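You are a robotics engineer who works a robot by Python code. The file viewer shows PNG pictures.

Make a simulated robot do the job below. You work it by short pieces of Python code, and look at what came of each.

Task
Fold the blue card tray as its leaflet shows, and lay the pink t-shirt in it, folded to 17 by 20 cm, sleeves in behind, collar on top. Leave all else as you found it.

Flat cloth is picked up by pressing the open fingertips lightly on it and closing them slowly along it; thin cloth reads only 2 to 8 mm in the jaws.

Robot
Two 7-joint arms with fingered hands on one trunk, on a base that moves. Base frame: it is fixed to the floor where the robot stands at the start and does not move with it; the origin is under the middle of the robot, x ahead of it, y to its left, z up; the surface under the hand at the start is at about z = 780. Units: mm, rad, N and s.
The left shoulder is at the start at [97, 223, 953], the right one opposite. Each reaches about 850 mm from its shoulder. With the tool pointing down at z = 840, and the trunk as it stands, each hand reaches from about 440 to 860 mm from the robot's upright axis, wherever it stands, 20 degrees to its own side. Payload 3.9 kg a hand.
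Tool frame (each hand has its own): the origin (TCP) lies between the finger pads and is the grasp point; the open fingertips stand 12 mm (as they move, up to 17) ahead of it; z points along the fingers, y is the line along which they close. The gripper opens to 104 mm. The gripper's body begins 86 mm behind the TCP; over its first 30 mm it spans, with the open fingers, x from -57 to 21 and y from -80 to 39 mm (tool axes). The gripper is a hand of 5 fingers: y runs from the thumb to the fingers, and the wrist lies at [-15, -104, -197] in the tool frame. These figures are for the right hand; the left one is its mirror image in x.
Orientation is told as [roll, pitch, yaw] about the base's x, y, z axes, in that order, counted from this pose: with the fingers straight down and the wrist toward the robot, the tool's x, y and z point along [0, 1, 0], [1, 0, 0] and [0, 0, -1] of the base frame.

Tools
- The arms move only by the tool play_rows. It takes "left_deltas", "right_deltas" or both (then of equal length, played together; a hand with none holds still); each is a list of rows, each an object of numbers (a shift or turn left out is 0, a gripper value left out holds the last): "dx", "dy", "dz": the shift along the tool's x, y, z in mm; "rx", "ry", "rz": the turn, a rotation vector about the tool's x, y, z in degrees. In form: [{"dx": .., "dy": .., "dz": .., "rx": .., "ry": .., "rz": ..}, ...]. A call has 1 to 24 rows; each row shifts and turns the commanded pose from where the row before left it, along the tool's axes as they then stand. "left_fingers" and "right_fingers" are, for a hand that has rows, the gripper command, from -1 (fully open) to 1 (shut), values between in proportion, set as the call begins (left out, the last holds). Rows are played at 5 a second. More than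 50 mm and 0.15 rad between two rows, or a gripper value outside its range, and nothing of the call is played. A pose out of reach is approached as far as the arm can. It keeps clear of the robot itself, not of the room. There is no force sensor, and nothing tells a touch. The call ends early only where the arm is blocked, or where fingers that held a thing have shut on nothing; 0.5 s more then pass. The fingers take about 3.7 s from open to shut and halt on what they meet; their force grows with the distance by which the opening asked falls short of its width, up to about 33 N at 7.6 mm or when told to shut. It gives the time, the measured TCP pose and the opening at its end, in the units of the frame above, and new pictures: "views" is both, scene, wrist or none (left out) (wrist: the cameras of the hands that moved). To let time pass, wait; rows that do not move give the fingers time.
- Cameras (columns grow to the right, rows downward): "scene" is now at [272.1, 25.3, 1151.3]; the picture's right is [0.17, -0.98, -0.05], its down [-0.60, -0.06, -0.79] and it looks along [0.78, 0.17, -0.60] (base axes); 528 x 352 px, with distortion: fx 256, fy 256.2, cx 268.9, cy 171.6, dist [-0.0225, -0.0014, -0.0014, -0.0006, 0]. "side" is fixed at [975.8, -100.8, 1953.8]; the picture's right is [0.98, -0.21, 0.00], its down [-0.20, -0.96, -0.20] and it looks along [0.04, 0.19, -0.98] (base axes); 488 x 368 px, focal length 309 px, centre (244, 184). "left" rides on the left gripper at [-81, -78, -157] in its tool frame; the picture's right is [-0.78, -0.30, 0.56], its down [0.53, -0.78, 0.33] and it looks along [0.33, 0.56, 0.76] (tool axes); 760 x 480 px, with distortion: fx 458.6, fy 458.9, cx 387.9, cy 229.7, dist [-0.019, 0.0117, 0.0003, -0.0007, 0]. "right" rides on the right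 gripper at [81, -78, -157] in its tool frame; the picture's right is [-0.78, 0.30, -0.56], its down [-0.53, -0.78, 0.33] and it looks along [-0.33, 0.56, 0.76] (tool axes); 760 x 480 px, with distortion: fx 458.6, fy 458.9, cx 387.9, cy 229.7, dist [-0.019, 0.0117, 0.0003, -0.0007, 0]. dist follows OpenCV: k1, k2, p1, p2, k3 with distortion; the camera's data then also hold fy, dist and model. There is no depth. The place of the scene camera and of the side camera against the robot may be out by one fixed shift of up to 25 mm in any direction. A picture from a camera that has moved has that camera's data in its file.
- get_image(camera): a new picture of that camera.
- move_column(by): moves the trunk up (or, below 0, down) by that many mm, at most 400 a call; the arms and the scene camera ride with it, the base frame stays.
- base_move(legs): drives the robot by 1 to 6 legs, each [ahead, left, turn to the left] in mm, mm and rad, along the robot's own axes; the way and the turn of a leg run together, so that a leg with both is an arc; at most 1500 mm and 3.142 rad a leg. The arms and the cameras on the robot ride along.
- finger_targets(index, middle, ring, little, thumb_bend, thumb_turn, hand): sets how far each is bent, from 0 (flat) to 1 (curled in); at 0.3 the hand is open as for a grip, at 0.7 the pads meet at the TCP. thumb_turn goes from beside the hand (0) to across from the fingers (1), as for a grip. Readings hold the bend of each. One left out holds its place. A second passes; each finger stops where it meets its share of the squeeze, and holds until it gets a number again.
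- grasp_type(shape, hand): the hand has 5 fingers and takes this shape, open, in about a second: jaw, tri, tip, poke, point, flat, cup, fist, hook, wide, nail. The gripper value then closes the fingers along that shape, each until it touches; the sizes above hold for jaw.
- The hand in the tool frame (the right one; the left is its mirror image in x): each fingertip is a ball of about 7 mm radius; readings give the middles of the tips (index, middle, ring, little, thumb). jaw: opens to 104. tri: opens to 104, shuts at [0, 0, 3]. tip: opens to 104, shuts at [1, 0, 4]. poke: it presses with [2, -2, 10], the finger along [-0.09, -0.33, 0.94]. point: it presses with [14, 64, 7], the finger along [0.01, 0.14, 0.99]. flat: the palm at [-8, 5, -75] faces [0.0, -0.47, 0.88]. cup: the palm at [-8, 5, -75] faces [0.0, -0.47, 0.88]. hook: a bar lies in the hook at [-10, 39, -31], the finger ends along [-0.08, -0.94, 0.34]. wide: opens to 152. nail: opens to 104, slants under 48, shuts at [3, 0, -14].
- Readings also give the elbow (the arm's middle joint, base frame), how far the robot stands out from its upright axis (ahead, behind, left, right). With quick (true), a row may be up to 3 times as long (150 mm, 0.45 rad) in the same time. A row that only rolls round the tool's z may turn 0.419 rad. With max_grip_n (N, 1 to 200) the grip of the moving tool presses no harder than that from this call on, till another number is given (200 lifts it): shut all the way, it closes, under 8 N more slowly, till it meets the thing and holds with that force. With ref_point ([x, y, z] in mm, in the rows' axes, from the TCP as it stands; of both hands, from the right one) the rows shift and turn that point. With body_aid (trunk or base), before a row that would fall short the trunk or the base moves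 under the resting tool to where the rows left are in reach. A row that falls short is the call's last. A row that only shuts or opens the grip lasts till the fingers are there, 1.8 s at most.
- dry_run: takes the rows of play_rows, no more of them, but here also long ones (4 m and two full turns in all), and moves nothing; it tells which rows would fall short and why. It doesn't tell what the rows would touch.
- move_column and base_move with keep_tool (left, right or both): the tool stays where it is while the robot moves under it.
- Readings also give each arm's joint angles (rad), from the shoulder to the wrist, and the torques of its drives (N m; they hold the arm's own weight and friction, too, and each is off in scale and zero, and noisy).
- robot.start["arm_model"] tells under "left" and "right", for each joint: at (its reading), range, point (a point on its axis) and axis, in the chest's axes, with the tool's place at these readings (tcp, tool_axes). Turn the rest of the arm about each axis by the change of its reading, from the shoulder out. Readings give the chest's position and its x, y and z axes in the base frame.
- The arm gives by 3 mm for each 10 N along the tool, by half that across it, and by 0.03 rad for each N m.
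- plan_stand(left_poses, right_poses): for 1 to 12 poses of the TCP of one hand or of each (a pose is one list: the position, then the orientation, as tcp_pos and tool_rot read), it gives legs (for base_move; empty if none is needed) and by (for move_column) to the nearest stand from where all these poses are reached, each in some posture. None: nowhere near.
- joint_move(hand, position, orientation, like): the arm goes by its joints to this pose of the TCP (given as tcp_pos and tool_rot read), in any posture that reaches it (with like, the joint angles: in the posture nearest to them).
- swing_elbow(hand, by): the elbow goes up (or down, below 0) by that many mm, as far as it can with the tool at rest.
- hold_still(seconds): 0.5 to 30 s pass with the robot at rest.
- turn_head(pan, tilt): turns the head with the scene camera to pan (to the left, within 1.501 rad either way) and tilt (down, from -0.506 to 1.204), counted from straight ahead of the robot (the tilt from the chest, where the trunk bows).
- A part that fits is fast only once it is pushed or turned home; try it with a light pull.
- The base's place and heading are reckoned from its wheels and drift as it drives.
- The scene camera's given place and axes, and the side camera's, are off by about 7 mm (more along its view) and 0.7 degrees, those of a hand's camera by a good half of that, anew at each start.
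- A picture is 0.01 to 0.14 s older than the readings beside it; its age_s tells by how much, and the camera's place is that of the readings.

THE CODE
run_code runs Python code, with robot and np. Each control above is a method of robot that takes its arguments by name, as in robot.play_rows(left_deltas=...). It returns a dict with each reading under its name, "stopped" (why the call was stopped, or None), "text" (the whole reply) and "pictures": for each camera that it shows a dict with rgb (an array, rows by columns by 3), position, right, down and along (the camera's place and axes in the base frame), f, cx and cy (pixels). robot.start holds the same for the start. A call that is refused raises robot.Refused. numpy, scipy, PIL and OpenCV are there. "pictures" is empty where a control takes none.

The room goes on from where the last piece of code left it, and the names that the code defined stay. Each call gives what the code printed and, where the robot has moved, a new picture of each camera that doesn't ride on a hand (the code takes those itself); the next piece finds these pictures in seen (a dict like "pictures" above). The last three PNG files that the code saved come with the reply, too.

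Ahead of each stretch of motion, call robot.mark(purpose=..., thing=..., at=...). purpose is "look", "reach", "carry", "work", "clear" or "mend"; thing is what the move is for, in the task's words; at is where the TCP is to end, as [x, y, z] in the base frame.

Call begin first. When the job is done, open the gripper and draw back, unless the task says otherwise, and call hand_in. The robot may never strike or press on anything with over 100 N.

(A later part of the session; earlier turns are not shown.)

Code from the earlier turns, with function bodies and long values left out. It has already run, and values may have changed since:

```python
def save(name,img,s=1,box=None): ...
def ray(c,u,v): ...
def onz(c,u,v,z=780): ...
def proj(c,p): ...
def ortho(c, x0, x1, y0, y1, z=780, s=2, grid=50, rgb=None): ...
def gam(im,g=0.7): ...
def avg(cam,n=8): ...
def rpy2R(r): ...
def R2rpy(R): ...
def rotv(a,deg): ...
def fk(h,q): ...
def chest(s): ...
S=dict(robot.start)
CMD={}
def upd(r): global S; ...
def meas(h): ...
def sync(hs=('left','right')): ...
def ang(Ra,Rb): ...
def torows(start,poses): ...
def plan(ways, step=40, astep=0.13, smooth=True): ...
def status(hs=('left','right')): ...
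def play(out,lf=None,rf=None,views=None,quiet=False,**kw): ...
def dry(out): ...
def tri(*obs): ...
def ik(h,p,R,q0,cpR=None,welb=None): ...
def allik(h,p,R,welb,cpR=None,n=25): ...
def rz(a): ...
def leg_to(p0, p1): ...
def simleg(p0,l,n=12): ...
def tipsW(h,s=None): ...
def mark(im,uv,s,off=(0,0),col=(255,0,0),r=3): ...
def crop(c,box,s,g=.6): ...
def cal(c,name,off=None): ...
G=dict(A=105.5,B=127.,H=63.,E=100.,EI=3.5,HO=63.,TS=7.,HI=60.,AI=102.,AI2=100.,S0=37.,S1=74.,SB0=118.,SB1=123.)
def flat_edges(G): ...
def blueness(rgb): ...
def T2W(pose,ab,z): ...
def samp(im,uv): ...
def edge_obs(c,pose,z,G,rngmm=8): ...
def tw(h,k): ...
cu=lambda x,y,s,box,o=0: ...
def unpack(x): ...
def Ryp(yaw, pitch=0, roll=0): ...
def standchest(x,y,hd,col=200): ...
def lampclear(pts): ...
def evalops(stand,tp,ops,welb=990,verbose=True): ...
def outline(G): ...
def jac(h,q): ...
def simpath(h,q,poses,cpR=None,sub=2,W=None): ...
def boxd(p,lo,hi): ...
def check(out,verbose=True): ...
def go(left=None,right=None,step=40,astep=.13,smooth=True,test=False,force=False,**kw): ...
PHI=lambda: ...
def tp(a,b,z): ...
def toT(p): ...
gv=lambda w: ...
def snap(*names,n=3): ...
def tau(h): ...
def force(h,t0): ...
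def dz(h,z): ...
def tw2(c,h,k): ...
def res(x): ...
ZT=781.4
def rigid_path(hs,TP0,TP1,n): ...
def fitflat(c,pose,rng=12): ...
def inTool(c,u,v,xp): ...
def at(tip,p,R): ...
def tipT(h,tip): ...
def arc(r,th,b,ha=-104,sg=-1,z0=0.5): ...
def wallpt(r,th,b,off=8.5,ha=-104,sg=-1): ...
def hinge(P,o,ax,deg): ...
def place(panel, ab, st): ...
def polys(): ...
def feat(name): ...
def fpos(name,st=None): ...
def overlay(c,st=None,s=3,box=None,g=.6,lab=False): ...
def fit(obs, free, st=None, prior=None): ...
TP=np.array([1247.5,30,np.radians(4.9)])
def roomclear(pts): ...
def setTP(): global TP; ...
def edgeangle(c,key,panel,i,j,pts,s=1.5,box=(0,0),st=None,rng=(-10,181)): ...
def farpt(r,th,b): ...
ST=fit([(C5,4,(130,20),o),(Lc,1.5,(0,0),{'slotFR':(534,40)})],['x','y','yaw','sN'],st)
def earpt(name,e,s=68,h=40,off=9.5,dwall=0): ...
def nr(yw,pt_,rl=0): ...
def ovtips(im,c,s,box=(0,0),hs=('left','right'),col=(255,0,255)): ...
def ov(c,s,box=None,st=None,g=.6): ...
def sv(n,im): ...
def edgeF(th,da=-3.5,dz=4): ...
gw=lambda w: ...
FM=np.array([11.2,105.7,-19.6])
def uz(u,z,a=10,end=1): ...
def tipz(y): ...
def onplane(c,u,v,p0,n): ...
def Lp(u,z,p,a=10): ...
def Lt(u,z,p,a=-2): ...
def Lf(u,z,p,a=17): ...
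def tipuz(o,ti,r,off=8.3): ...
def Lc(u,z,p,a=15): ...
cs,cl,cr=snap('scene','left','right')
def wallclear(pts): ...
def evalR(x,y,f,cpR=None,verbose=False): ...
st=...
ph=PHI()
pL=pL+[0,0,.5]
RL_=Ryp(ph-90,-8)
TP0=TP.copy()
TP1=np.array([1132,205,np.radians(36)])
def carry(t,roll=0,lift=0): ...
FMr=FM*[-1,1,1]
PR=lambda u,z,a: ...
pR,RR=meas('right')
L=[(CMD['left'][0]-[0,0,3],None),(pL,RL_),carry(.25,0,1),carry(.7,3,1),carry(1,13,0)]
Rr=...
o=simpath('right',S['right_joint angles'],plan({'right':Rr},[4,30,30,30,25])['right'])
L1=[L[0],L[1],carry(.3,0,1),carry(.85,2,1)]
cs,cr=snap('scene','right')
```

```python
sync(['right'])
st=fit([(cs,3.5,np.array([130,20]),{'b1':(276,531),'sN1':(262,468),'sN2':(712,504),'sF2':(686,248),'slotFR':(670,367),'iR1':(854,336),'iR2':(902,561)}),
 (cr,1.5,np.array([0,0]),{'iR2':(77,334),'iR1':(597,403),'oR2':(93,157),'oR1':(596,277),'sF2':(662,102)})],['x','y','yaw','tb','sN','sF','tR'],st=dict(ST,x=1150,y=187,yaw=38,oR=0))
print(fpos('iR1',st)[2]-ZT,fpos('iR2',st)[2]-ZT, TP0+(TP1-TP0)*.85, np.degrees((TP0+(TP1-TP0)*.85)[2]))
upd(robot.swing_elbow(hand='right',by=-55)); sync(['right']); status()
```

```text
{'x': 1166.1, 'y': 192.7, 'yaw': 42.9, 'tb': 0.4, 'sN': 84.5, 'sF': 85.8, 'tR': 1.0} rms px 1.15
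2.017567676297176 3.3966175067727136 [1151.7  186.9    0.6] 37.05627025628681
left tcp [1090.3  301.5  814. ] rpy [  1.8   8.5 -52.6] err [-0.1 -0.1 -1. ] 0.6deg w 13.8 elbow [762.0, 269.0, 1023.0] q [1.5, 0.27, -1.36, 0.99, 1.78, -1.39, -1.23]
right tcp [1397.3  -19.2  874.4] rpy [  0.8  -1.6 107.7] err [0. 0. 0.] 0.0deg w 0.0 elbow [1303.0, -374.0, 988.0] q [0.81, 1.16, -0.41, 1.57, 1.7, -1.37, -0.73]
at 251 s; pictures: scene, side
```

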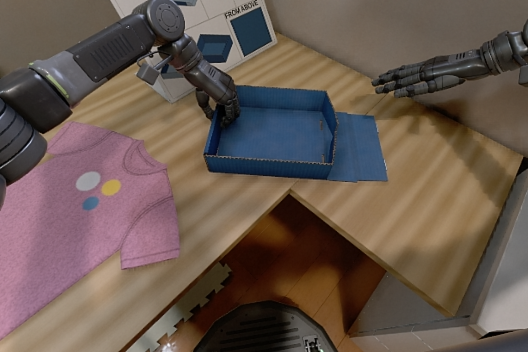

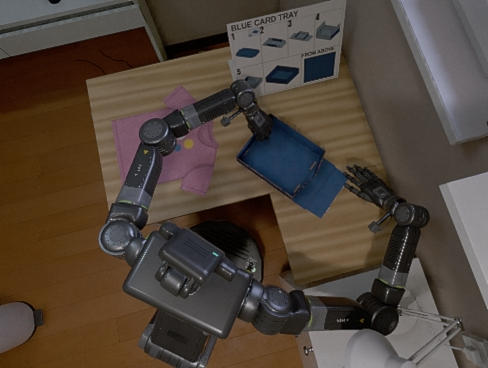

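```python
ST.update(st); ST['tb']=0; setTP(); TP0=TP.copy()
pL,RL_=CMD['left']; pL=pL-[0,0,4]; RL_=Ryp(-52.6,-8)
L=[carry(.5,3,1),carry(1,9,0),carry(1,14,0)]
Rr=[at(FMr,PR(-135,70,50),Ryp(118,2)),at(FMr,PR(-155,32,28),Ryp(126,4)),at(FMr,PR(-152,10,24),Ryp(126,6))]
r=go(left=L,right=Rr,step=[25,25,12],test=True)
if 'every row' in r['text']:
    robot.mark(purpose='reach',thing='blue card tray: under the right end flap',at=[float(v) for v in Rr[-1][0]])
    go(left=L,right=Rr,step=[25,25,12],lf=1)
    cs,cr=snap('scene','right')
    sv('a.png',crop(cs,(130,20,450,270),3.5)); sv('b.png',crop(cr,(0,0,760,480),1.5))
```

```text
check left 9 rows; least clearance leaflet 132 | limit j6 0.60 | err 0 | elbow z 1023..1026 end [ 701.  286. 1025.]
 check right 9 rows; least clearance pole 16 | limit j6 0.67 | err 0 | elbow z 985..1011 end [1281. -435.  985.]
dry: every row is in reach
left fingertips at the last pose, as now bent (base frame): [[1065.0, 300.0, 832.0], [1078.0, 308.0, 837.0], [1091.0, 317.0, 844.0], [1103.0, 320.0, 858.0], [1059.0, 318.0, 839.0]]
right fingertips at the last pose, as now bent (base frame): [[1306.0, -31.0, 789.0], [1314.0, -8.0, 791.0], [1338.0, -1.0, 795.0], [1370.0, -9.0, 801.0], [1305.0, -80.0, 814.0]]
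 check left 9 rows; least clearance leaflet 132 | limit j6 0.60 | err 0 | elbow z 1023..1026 end [ 701.  286. 1025.]
 check right 9 rows; least clearance pole 16 | limit j6 0.67 | err 0 | elbow z 985..1011 end [1281. -435.  985.]
left tcp [1059.9  315.7  839.3] rpy [ 13.7   9.7 -57.3] err [-1.4 -0.2 -0.5] 0.7deg w 11.8 elbow [699.0, 289.0, 1029.0] q [1.5, 0.47, -1.34, 1.3, 1.74, -1.28, -1.3]
right tcp [1367.5  -96.9  760.6] rpy [  0.1  -5.5 126.3] err [ 0.8 -0.6 -0.3] 0.6deg w 0.0 elbow [1278.0, -433.0, 986.0] q [0.32, 1.27, -0.3, 1.55, 2.0, -1.23, -1.35]
at 253 s; pictures: scene, side, a.png, b.png
```

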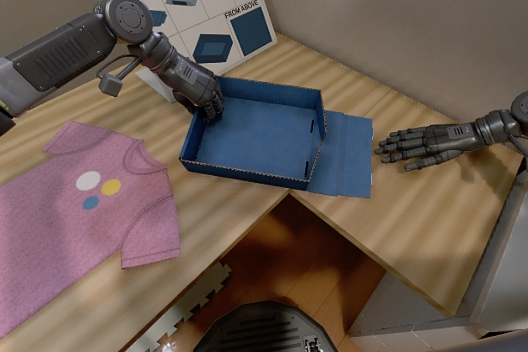

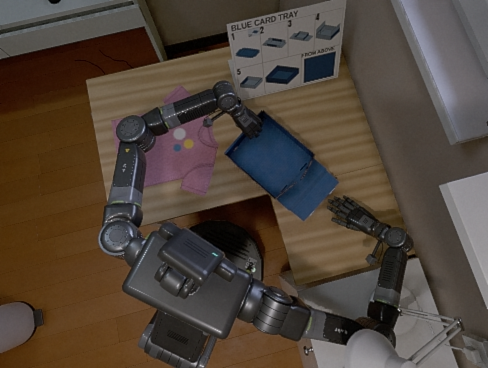

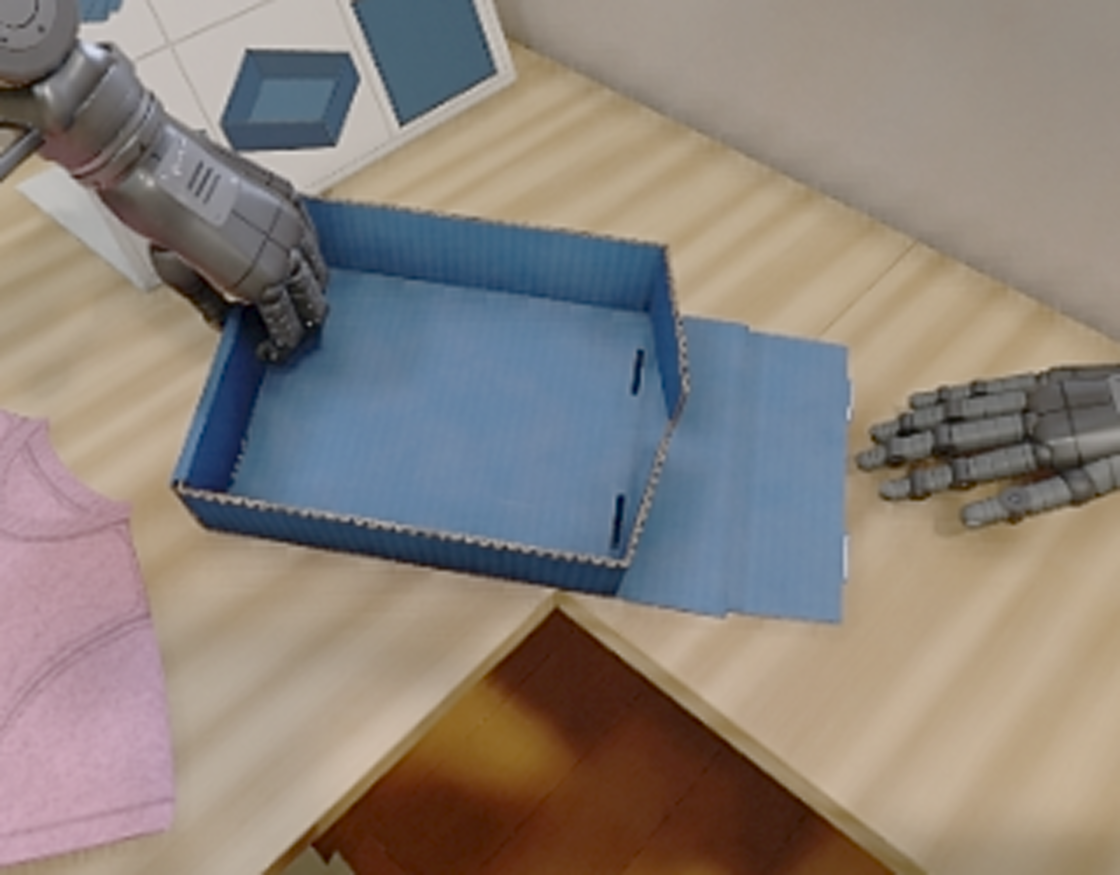

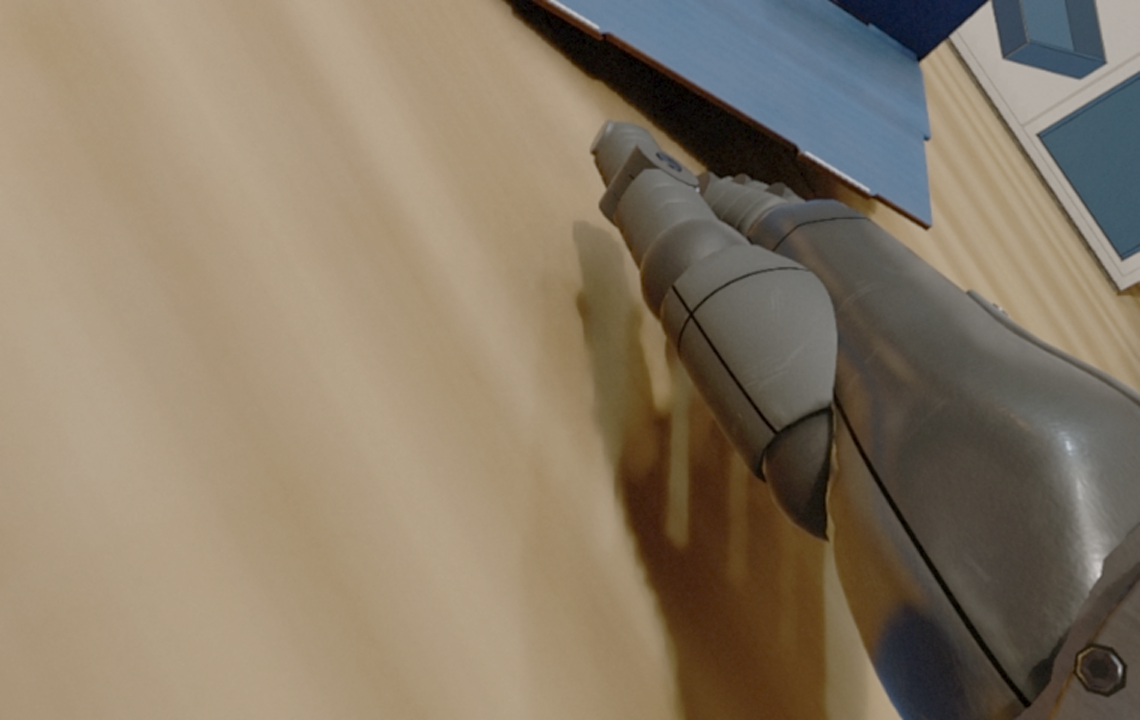

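```python
st=fit([(cs,3.5,np.array([130,20]),{'b1':(206,529),'sN1':(177,486),'sN2':(628,566),'sF2':(666,245),'slotFR':(638,371),'slotNR':(618,521),'iR1':(847,347),'iR2':(841,622)}),
 (cr,1.5,np.array([0,0]),{'iR1':(930,227),'oR1':(929,138),'b3':(920,61)})],['x','y','z','yaw','tb','ta','sN','sF','oR'],st=dict(ST,x=1132,y=205,z=25,yaw=36,tb=-13,tR=0))
print([round(fpos(k,st)[2]-ZT,1) for k in('iR1','iR2','b0','b1','b2')])
# pose once it is rolled back about its near edge
ne=(fpos('b1',st)+fpos('b2',st))/2; f=np.radians(st['yaw']); c=ne[:2]+104*np.array([np.cos(f),np.sin(f)]); print(c,TP1)
ST.update(st); ST.update(x=float(c[0]),y=float(c[1]),z=1.5,tb=0,ta=0,oR=0); setTP(); ph=PHI(); print(toT(tipsW('right')).round(1))
def Rp(u,z,p,a=22): return at(FMr,uz(u,z,a,-1),Ryp(ph+90,p))
Rr=[Rp(-128,9.5,9),Rp(-112,9.5,11),Rp(-102,10,13),Rp(-100,11,14)]
L=[(None,None),(None,None),carry(1,7,0),carry(1,0,1.5)]
r=go(left=L,right=Rr,step=[13,9,8,8],test=True)
```

```text
{'x': 1126.0, 'y': 202.3, 'z': 26.4, 'yaw': 36.3, 'tb': -10.9, 'ta': 1.3, 'sN': 86.0, 'sF': 86.4, 'oR': 0.9} rms px 0.79
[np.float64(41.3), np.float64(3.4), np.float64(48.9), np.float64(9.5), np.float64(3.8)]
[1127.5  203.4] [1132.   205.     0.6]
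[[   4.9 -294.6    8.7]
 [  25.6 -280.3    8.1]
 [  49.1 -288.4   12.5]
 [  70.8 -310.9   24.3]
 [ -23.9 -333.2   31.5]]
 check left 9 rows; least clearance leaflet 111 | limit j6 0.51 | err 0 | elbow z 1028..1029 end [ 771.  264. 1029.]
 check right 9 rows; least clearance pole 22 | limit j6 0.80 | err 0 | elbow z 949..979 end [1273. -421.  949.]
dry: every row is in reach
left fingertips at the last pose, as now bent (base frame): [[1071.0, 305.0, 807.0], [1086.0, 314.0, 808.0], [1099.0, 325.0, 811.0], [1114.0, 329.0, 822.0], [1067.0, 324.0, 810.0]]
right fingertips at the last pose, as now bent (base frame): [[1270.0, 8.0, 789.0], [1278.0, 32.0, 792.0], [1302.0, 39.0, 795.0], [1334.0, 33.0, 803.0], [1271.0, -42.0, 807.0]]
at 253 s; pictures: scene, side
```

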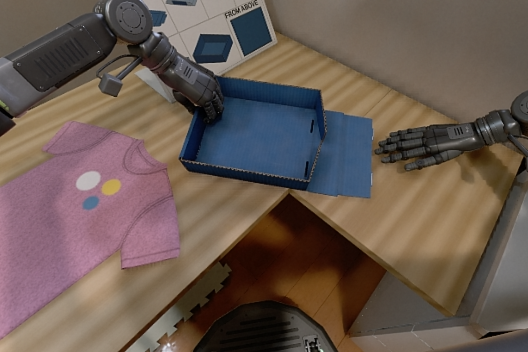

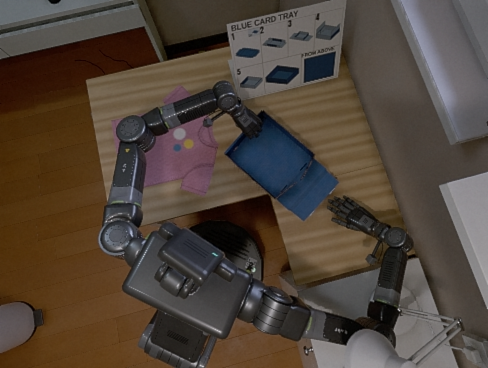

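```python
Rr=[Rp(-128,10.5,9),Rp(-112,11,11),Rp(-102,12,13),Rp(-100,12.5,14)]
go(left=L,right=Rr,step=[13,9,8,8],lf=1)
print(toT(tipsW('right')).round(1),toT(tipsW('left')).round(1))
cs,cr=snap('scene','right')
sv('a.png',ov(cs,3.5,(130,20,450,270))); sv('b.png',ov(cr,1.5))
```

```text
check left 9 rows; least clearance leaflet 111 | limit j6 0.51 | err 0 | elbow z 1028..1029 end [ 771.  264. 1029.]
 check right 9 rows; least clearance pole 22 | limit j6 0.80 | err 0 | elbow z 949..980 end [1273. -421.  949.]
left tcp [1069.2  322.5  811.8] rpy [ -0.5   8.6 -59.8] err [-0.9  0.3 -0.7] 0.8deg w 11.2 elbow [769.0, 267.0, 1028.0] q [1.52, 0.25, -1.36, 0.86, 1.82, -1.5, -1.43]
right tcp [1328.8  -53.   748.6] rpy [ -0.2 -13.6 126.4] err [ 0.7 -1.2 -0.7] 0.5deg w 0.0 elbow [1270.0, -422.0, 953.0] q [0.3, 1.16, -0.3, 1.58, 2.02, -1.16, -1.35]
[[  -0.5 -239.6    7.8]
 [  19.9 -227.1   11.5]
 [  43.6 -235.7   13.8]
 [  65.2 -259.7   22.5]
 [ -29.5 -282.8   25.9]] [[ 14.8 116.6  25. ]
 [ 32.6 115.   27.1]
 [ 48.7 114.8  30.1]
 [ 63.3 109.5  39.4]
 [ 22.8 134.5  29.4]]
at 255 s; pictures: scene, side, a.png, b.png
```

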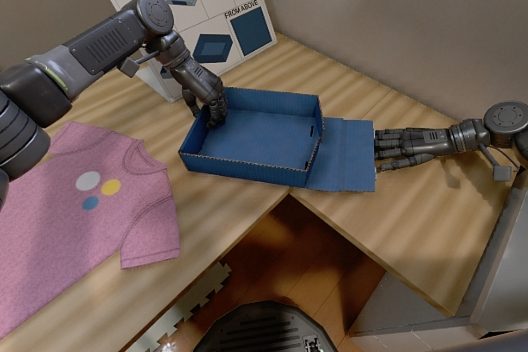

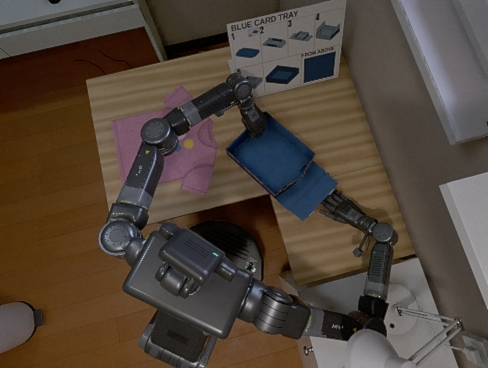

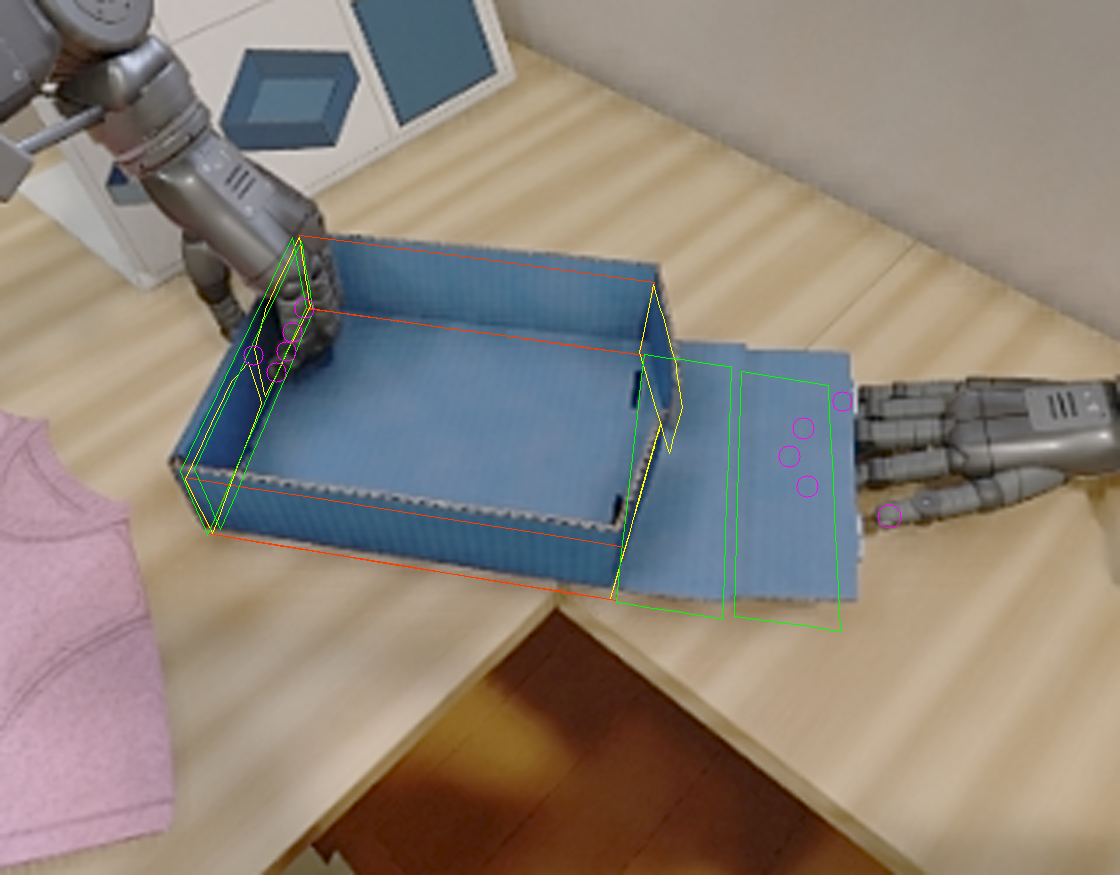

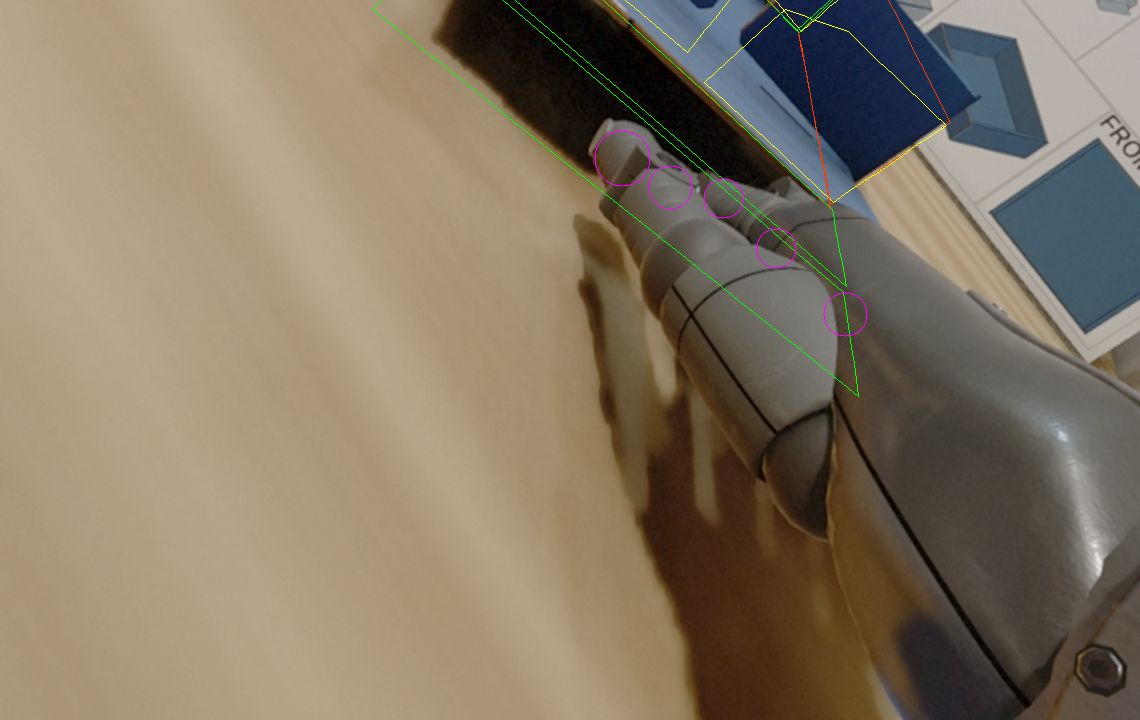

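```python
c0=toT(CMD['left'][0])[0]; print(c0)
L=[]
for k in range(1,17):
    s=k/16; b=np.interp(s,[0,.15,1],[c0[1],c0[1],90]); L.append((tp(np.interp(s,[0,1],[c0[0],12]),b,np.interp(s,[0,.2,.8,1],[c0[2],33,32,27])),Ryp(np.interp(s,[0,.2,1],[-59.5,-59.5,ph-90]),np.interp(s,[0,1],[-8,-5]))))
L+=[(tp(12,90,20),None),(tp(12,90,14),None),(tp(12,90,10),None)]
robot.mark(purpose='reach',thing='blue card tray: hold the floor down',at=[float(v) for v in L[-1][0]])
go(left=L,step=12,lf=-1)
print(S['left_fingertips'],toT(tipsW('left')).round(1))
cs,cl,cr=snap('scene','left','right')
sv('a.png',ov(cs,3.5,(130,20,450,270))); sv('b.png',ov(cr,1.5)); sv('c.png',crop(cl,(0,0,760,480),1.5,.5))
```

```text
[ 23.9 129.8  31.1]
 check left 19 rows; least clearance leaflet 112 | limit j6 0.51 | err 0 | elbow z 1007..1027 end [ 757.  266. 1007.]
left tcp [1084.2  282.8  799.1] rpy [  0.3   4.4 -53.6] err [ 0.2 -0.3  7.7] 0.7deg w 97.2 elbow [753.0, 270.0, 1010.0] q [1.46, 0.29, -1.36, 1.03, 1.84, -1.36, -1.24]
[[-5.8, 55.8, 3.9], [10.5, 58.1, 3.5], [28.6, 59.4, -0.1], [43.2, 56.5, -18.7], [-0.4, -60.2, 1.3]] [[  6.4  34.3   9.5]
 [ 22.7  32.    9.8]
 [ 40.7  30.5  13.4]
 [ 55.2  32.   32.2]
 [ 11.5 149.8  21. ]]
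at 260 s; pictures: scene, side, a.png, b.png, c.png
```

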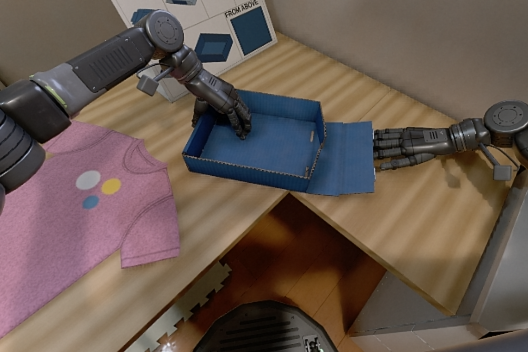

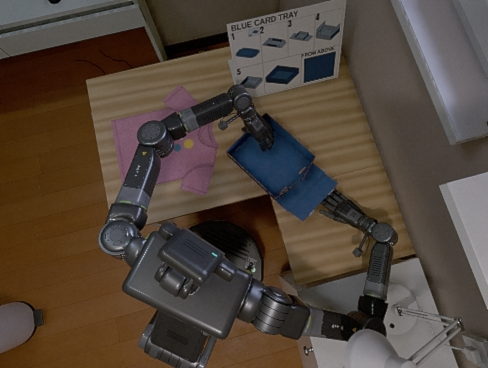

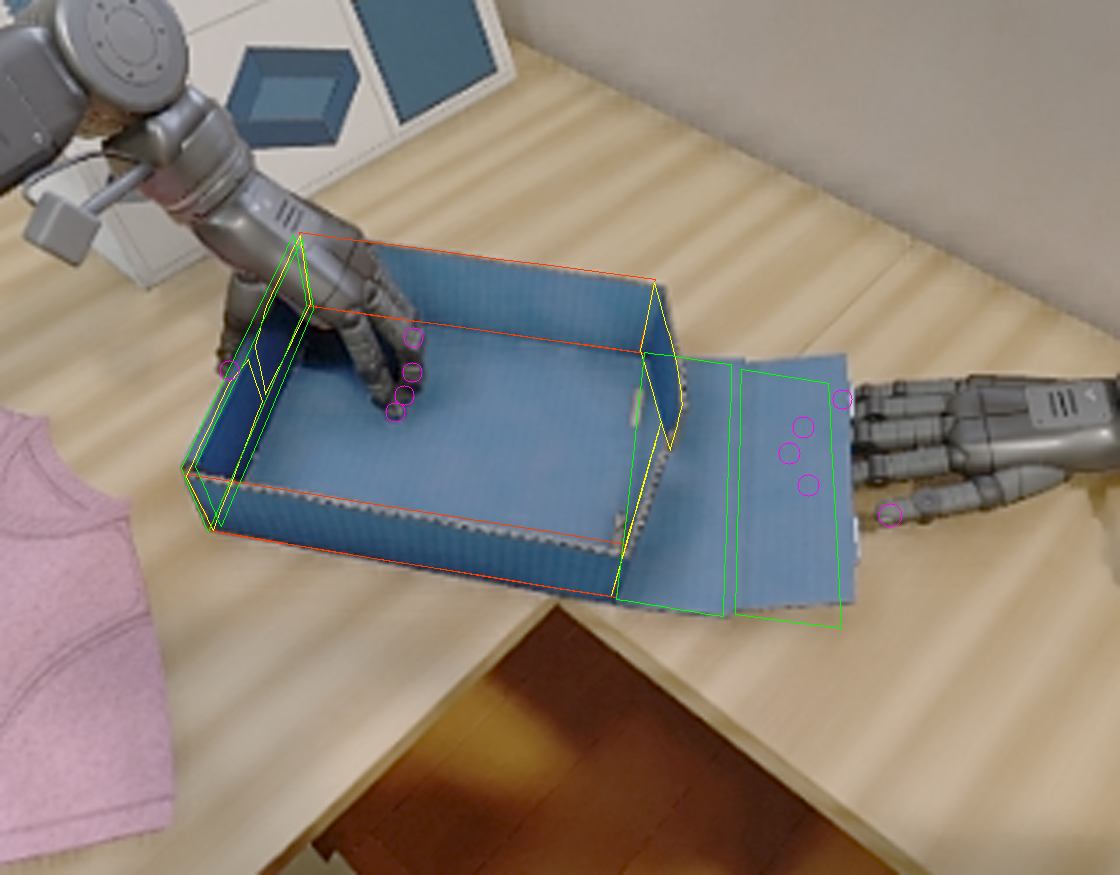

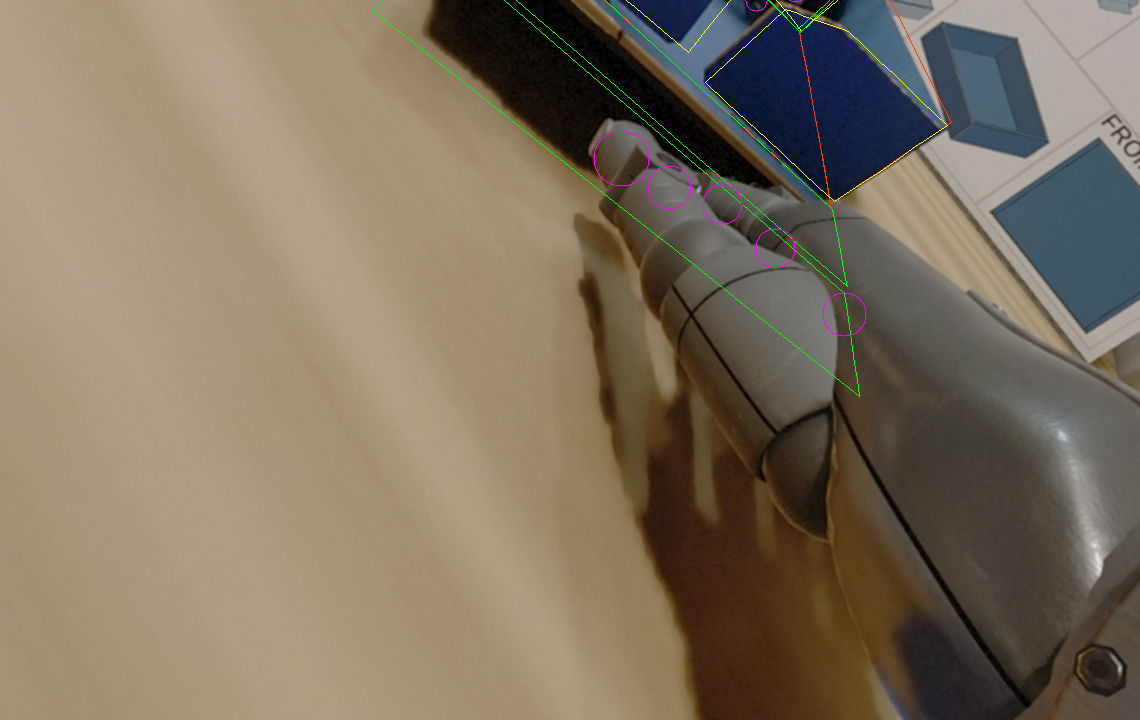

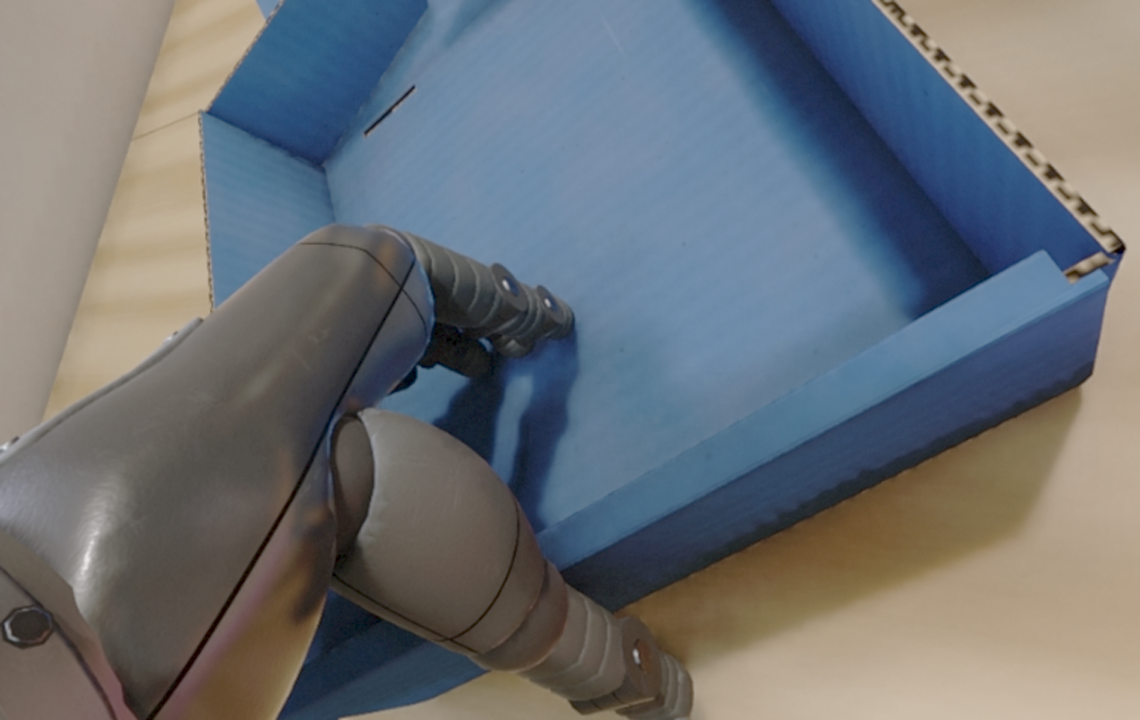

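```python
st=fit([(cs,3.5,np.array([130,20]),{'b1':(212,532),'sN1':(186,474),'sN2':(626,554),'sF2':(659,282),'slotFR':(636,408),'iR1':(846,355),'iR2':(855,601)}),
 (cl,1.5,np.array([0,0]),{'slotFR':(390,110),'sF2':(202,113),'sN1':(1122,245),'oL3':(1092,377)})],['x','y','yaw','sN','sF','oR','tR'],st=dict(ST,oR=8,tR=10))
ST.update(st); setTP(); ph=PHI()
Rr=[Rp(-88,22,14,20),Rp(-74,38,14,18),Rp(-58,55,14,16),Rp(-37,70,14,15),Rp(-18,80,14,15),Rp(-5,84,14,15)]
robot.mark(purpose='work',thing='blue card tray: raise the right end wall',at=[float(v) for v in Rr[-1][0]])
t0R=tau('right')
go(right=Rr,step=16)
print(toT(tipsW('right')).round(1),force('right',t0R))
cs,cl,cr=snap('scene','left','right')
st=dict(ST,oR=86,tR=14,iR=14,eFR=86,eNR=86)
sv('a.png',ov(cs,3.5,(130,20,450,270),st)); sv('b.png',ov(cr,1.5,None,st)); sv('c.png',ov(cl,1.5,None,st,.5))
```

```text
{'x': 1126.1, 'y': 199.7, 'yaw': 34.7, 'sN': 86.4, 'sF': 83.3, 'oR': 16.8, 'tR': 1.9} rms px 1.56
 check right 11 rows; least clearance drawer 38 | limit j4 0.66 | err 0 | elbow z 948..963 end [1285. -393.  948.]
right tcp [1260.9   10.6  820.6] rpy [  0.  -13.7 125. ] err [ 1.  -2.7 -0.2] 0.4deg w 0.0 elbow [1283.0, -393.0, 950.0] q [0.52, 1.12, -0.38, 1.86, 1.85, -1.12, -0.91]
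[[  -9.9 -147.4   81.8]
 [  11.6 -132.8   84.8]
 [  35.8 -142.1   85.8]
 [  57.5 -166.    94.4]
 [ -37.1 -189.4   98.1]] [  4.9 -18.1   5.1]
at 264 s; pictures: scene, side, a.png, b.png, c.png
```

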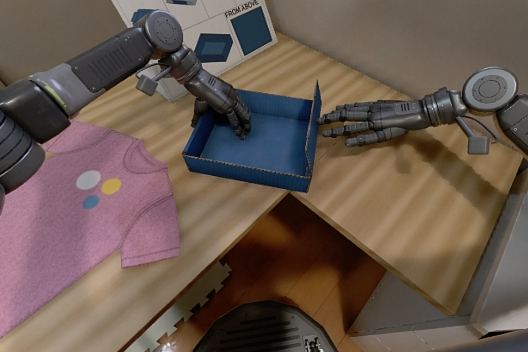

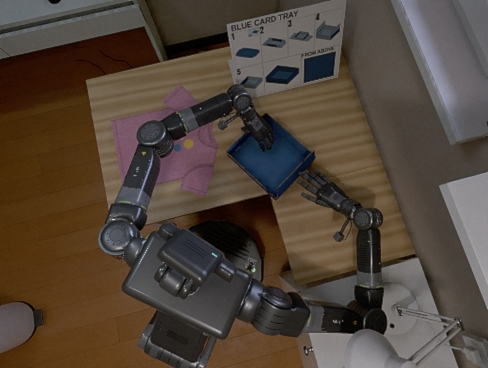

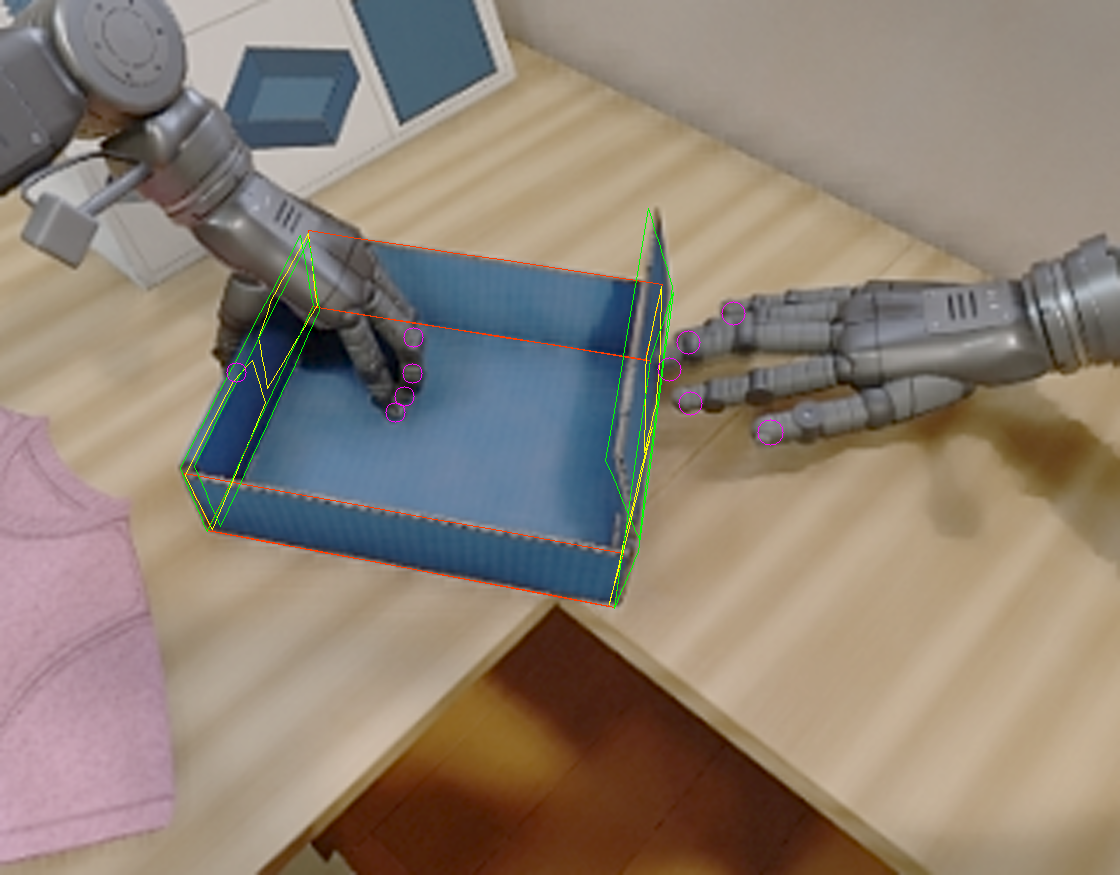

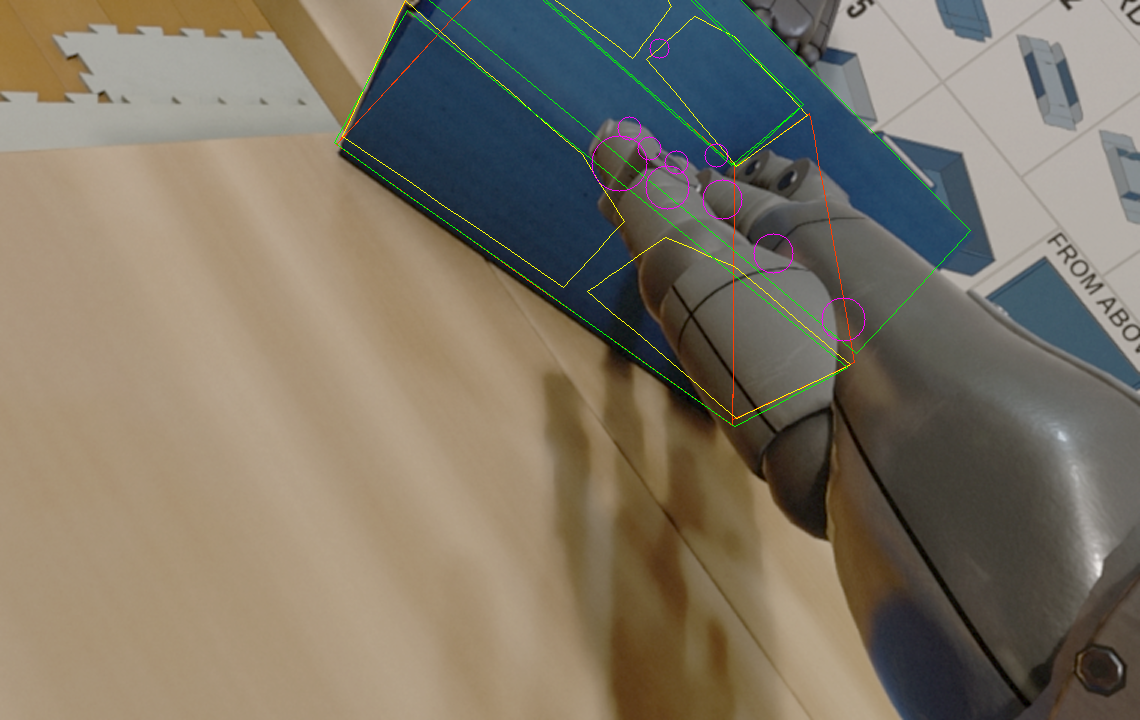

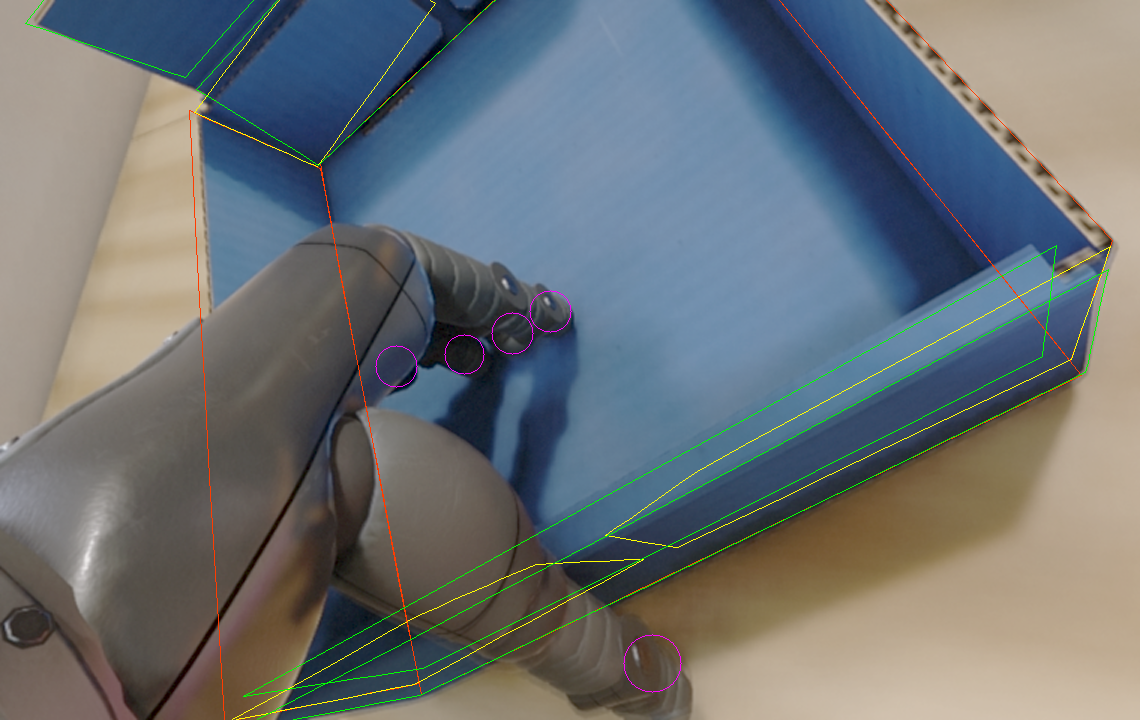

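```python
RI=np.array([-2.3,29.5,3.9])
def Rf(u,z,p,a=12,tip=None): return at(RI if tip is None else tip,uz(u,z,a,-1),Ryp(ph+90,p))
n=11; Rr=[]
for k in range(1,n+1):
    s=k/n; y=59+(29.5-59)*s
    Rr.append(Rf(np.interp(s,[0,.5,1],[-44,-33,-14]),np.interp(s,[0,.5,1],[55,78,101]),np.interp(s,[0,1],[14,31]),8,np.array([-2.3,y,3.9])))
Rr+=[Rf(-4,107,31,8),Rf(5,109,31,8)]
out=plan({'right':Rr},45); ok=check(out)
if ok:
    robot.mark(purpose='work',thing='blue card tray: roll the right inner wall over',at=[float(v) for v in Rr[-1][0]])
    upd(robot.grasp_type(shape='jaw',hand='right'))
    go(right=Rr,step=45,rf=gv(44))
    print(S['right_fingertips'],toT(tipsW('right')).round(1))
    cs,cl,cr=snap('scene','left','right')
    st=dict(ST,oR=82,tR=18,iR=17,eFR=86,eNR=86)
    sv('a.png',ov(cs,3.5,(130,20,450,270),st)); sv('b.png',ov(cr,1.5,None,st)); sv('c.png',ov(cl,1.5,None,st,.5))
```

```text
check right 13 rows; least clearance drawer 19 | limit j4 0.65 | err 0 | elbow z 911..944 end [1277. -353.  911.]
 check right 13 rows; least clearance drawer 19 | limit j4 0.65 | err 0 | elbow z 912..945 end [1277. -354.  912.]
right tcp [1215.2   78.5  877.4] rpy [ -0.1 -30.8 125.1] err [-0.4 -2.1 -1.1] 0.4deg w 43.5 elbow [1276.0, -356.0, 916.0] q [0.57, 0.96, -0.36, 1.87, 1.93, -1.0, -0.89]
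[[6.6, 29.6, 4.0], [-10.6, 28.5, 4.0], [-27.3, 30.5, 0.1], [-42.8, 32.1, -11.0], [0.1, -30.1, 3.0]] [[  -2.6 -122.9  107.7]
 [  14.6 -123.8  107.2]
 [  31.3 -124.   111.6]
 [  46.8 -128.2  122. ]
 [   4.2 -174.7   78. ]]
at 268 s; pictures: scene, side, a.png, b.png, c.png
```

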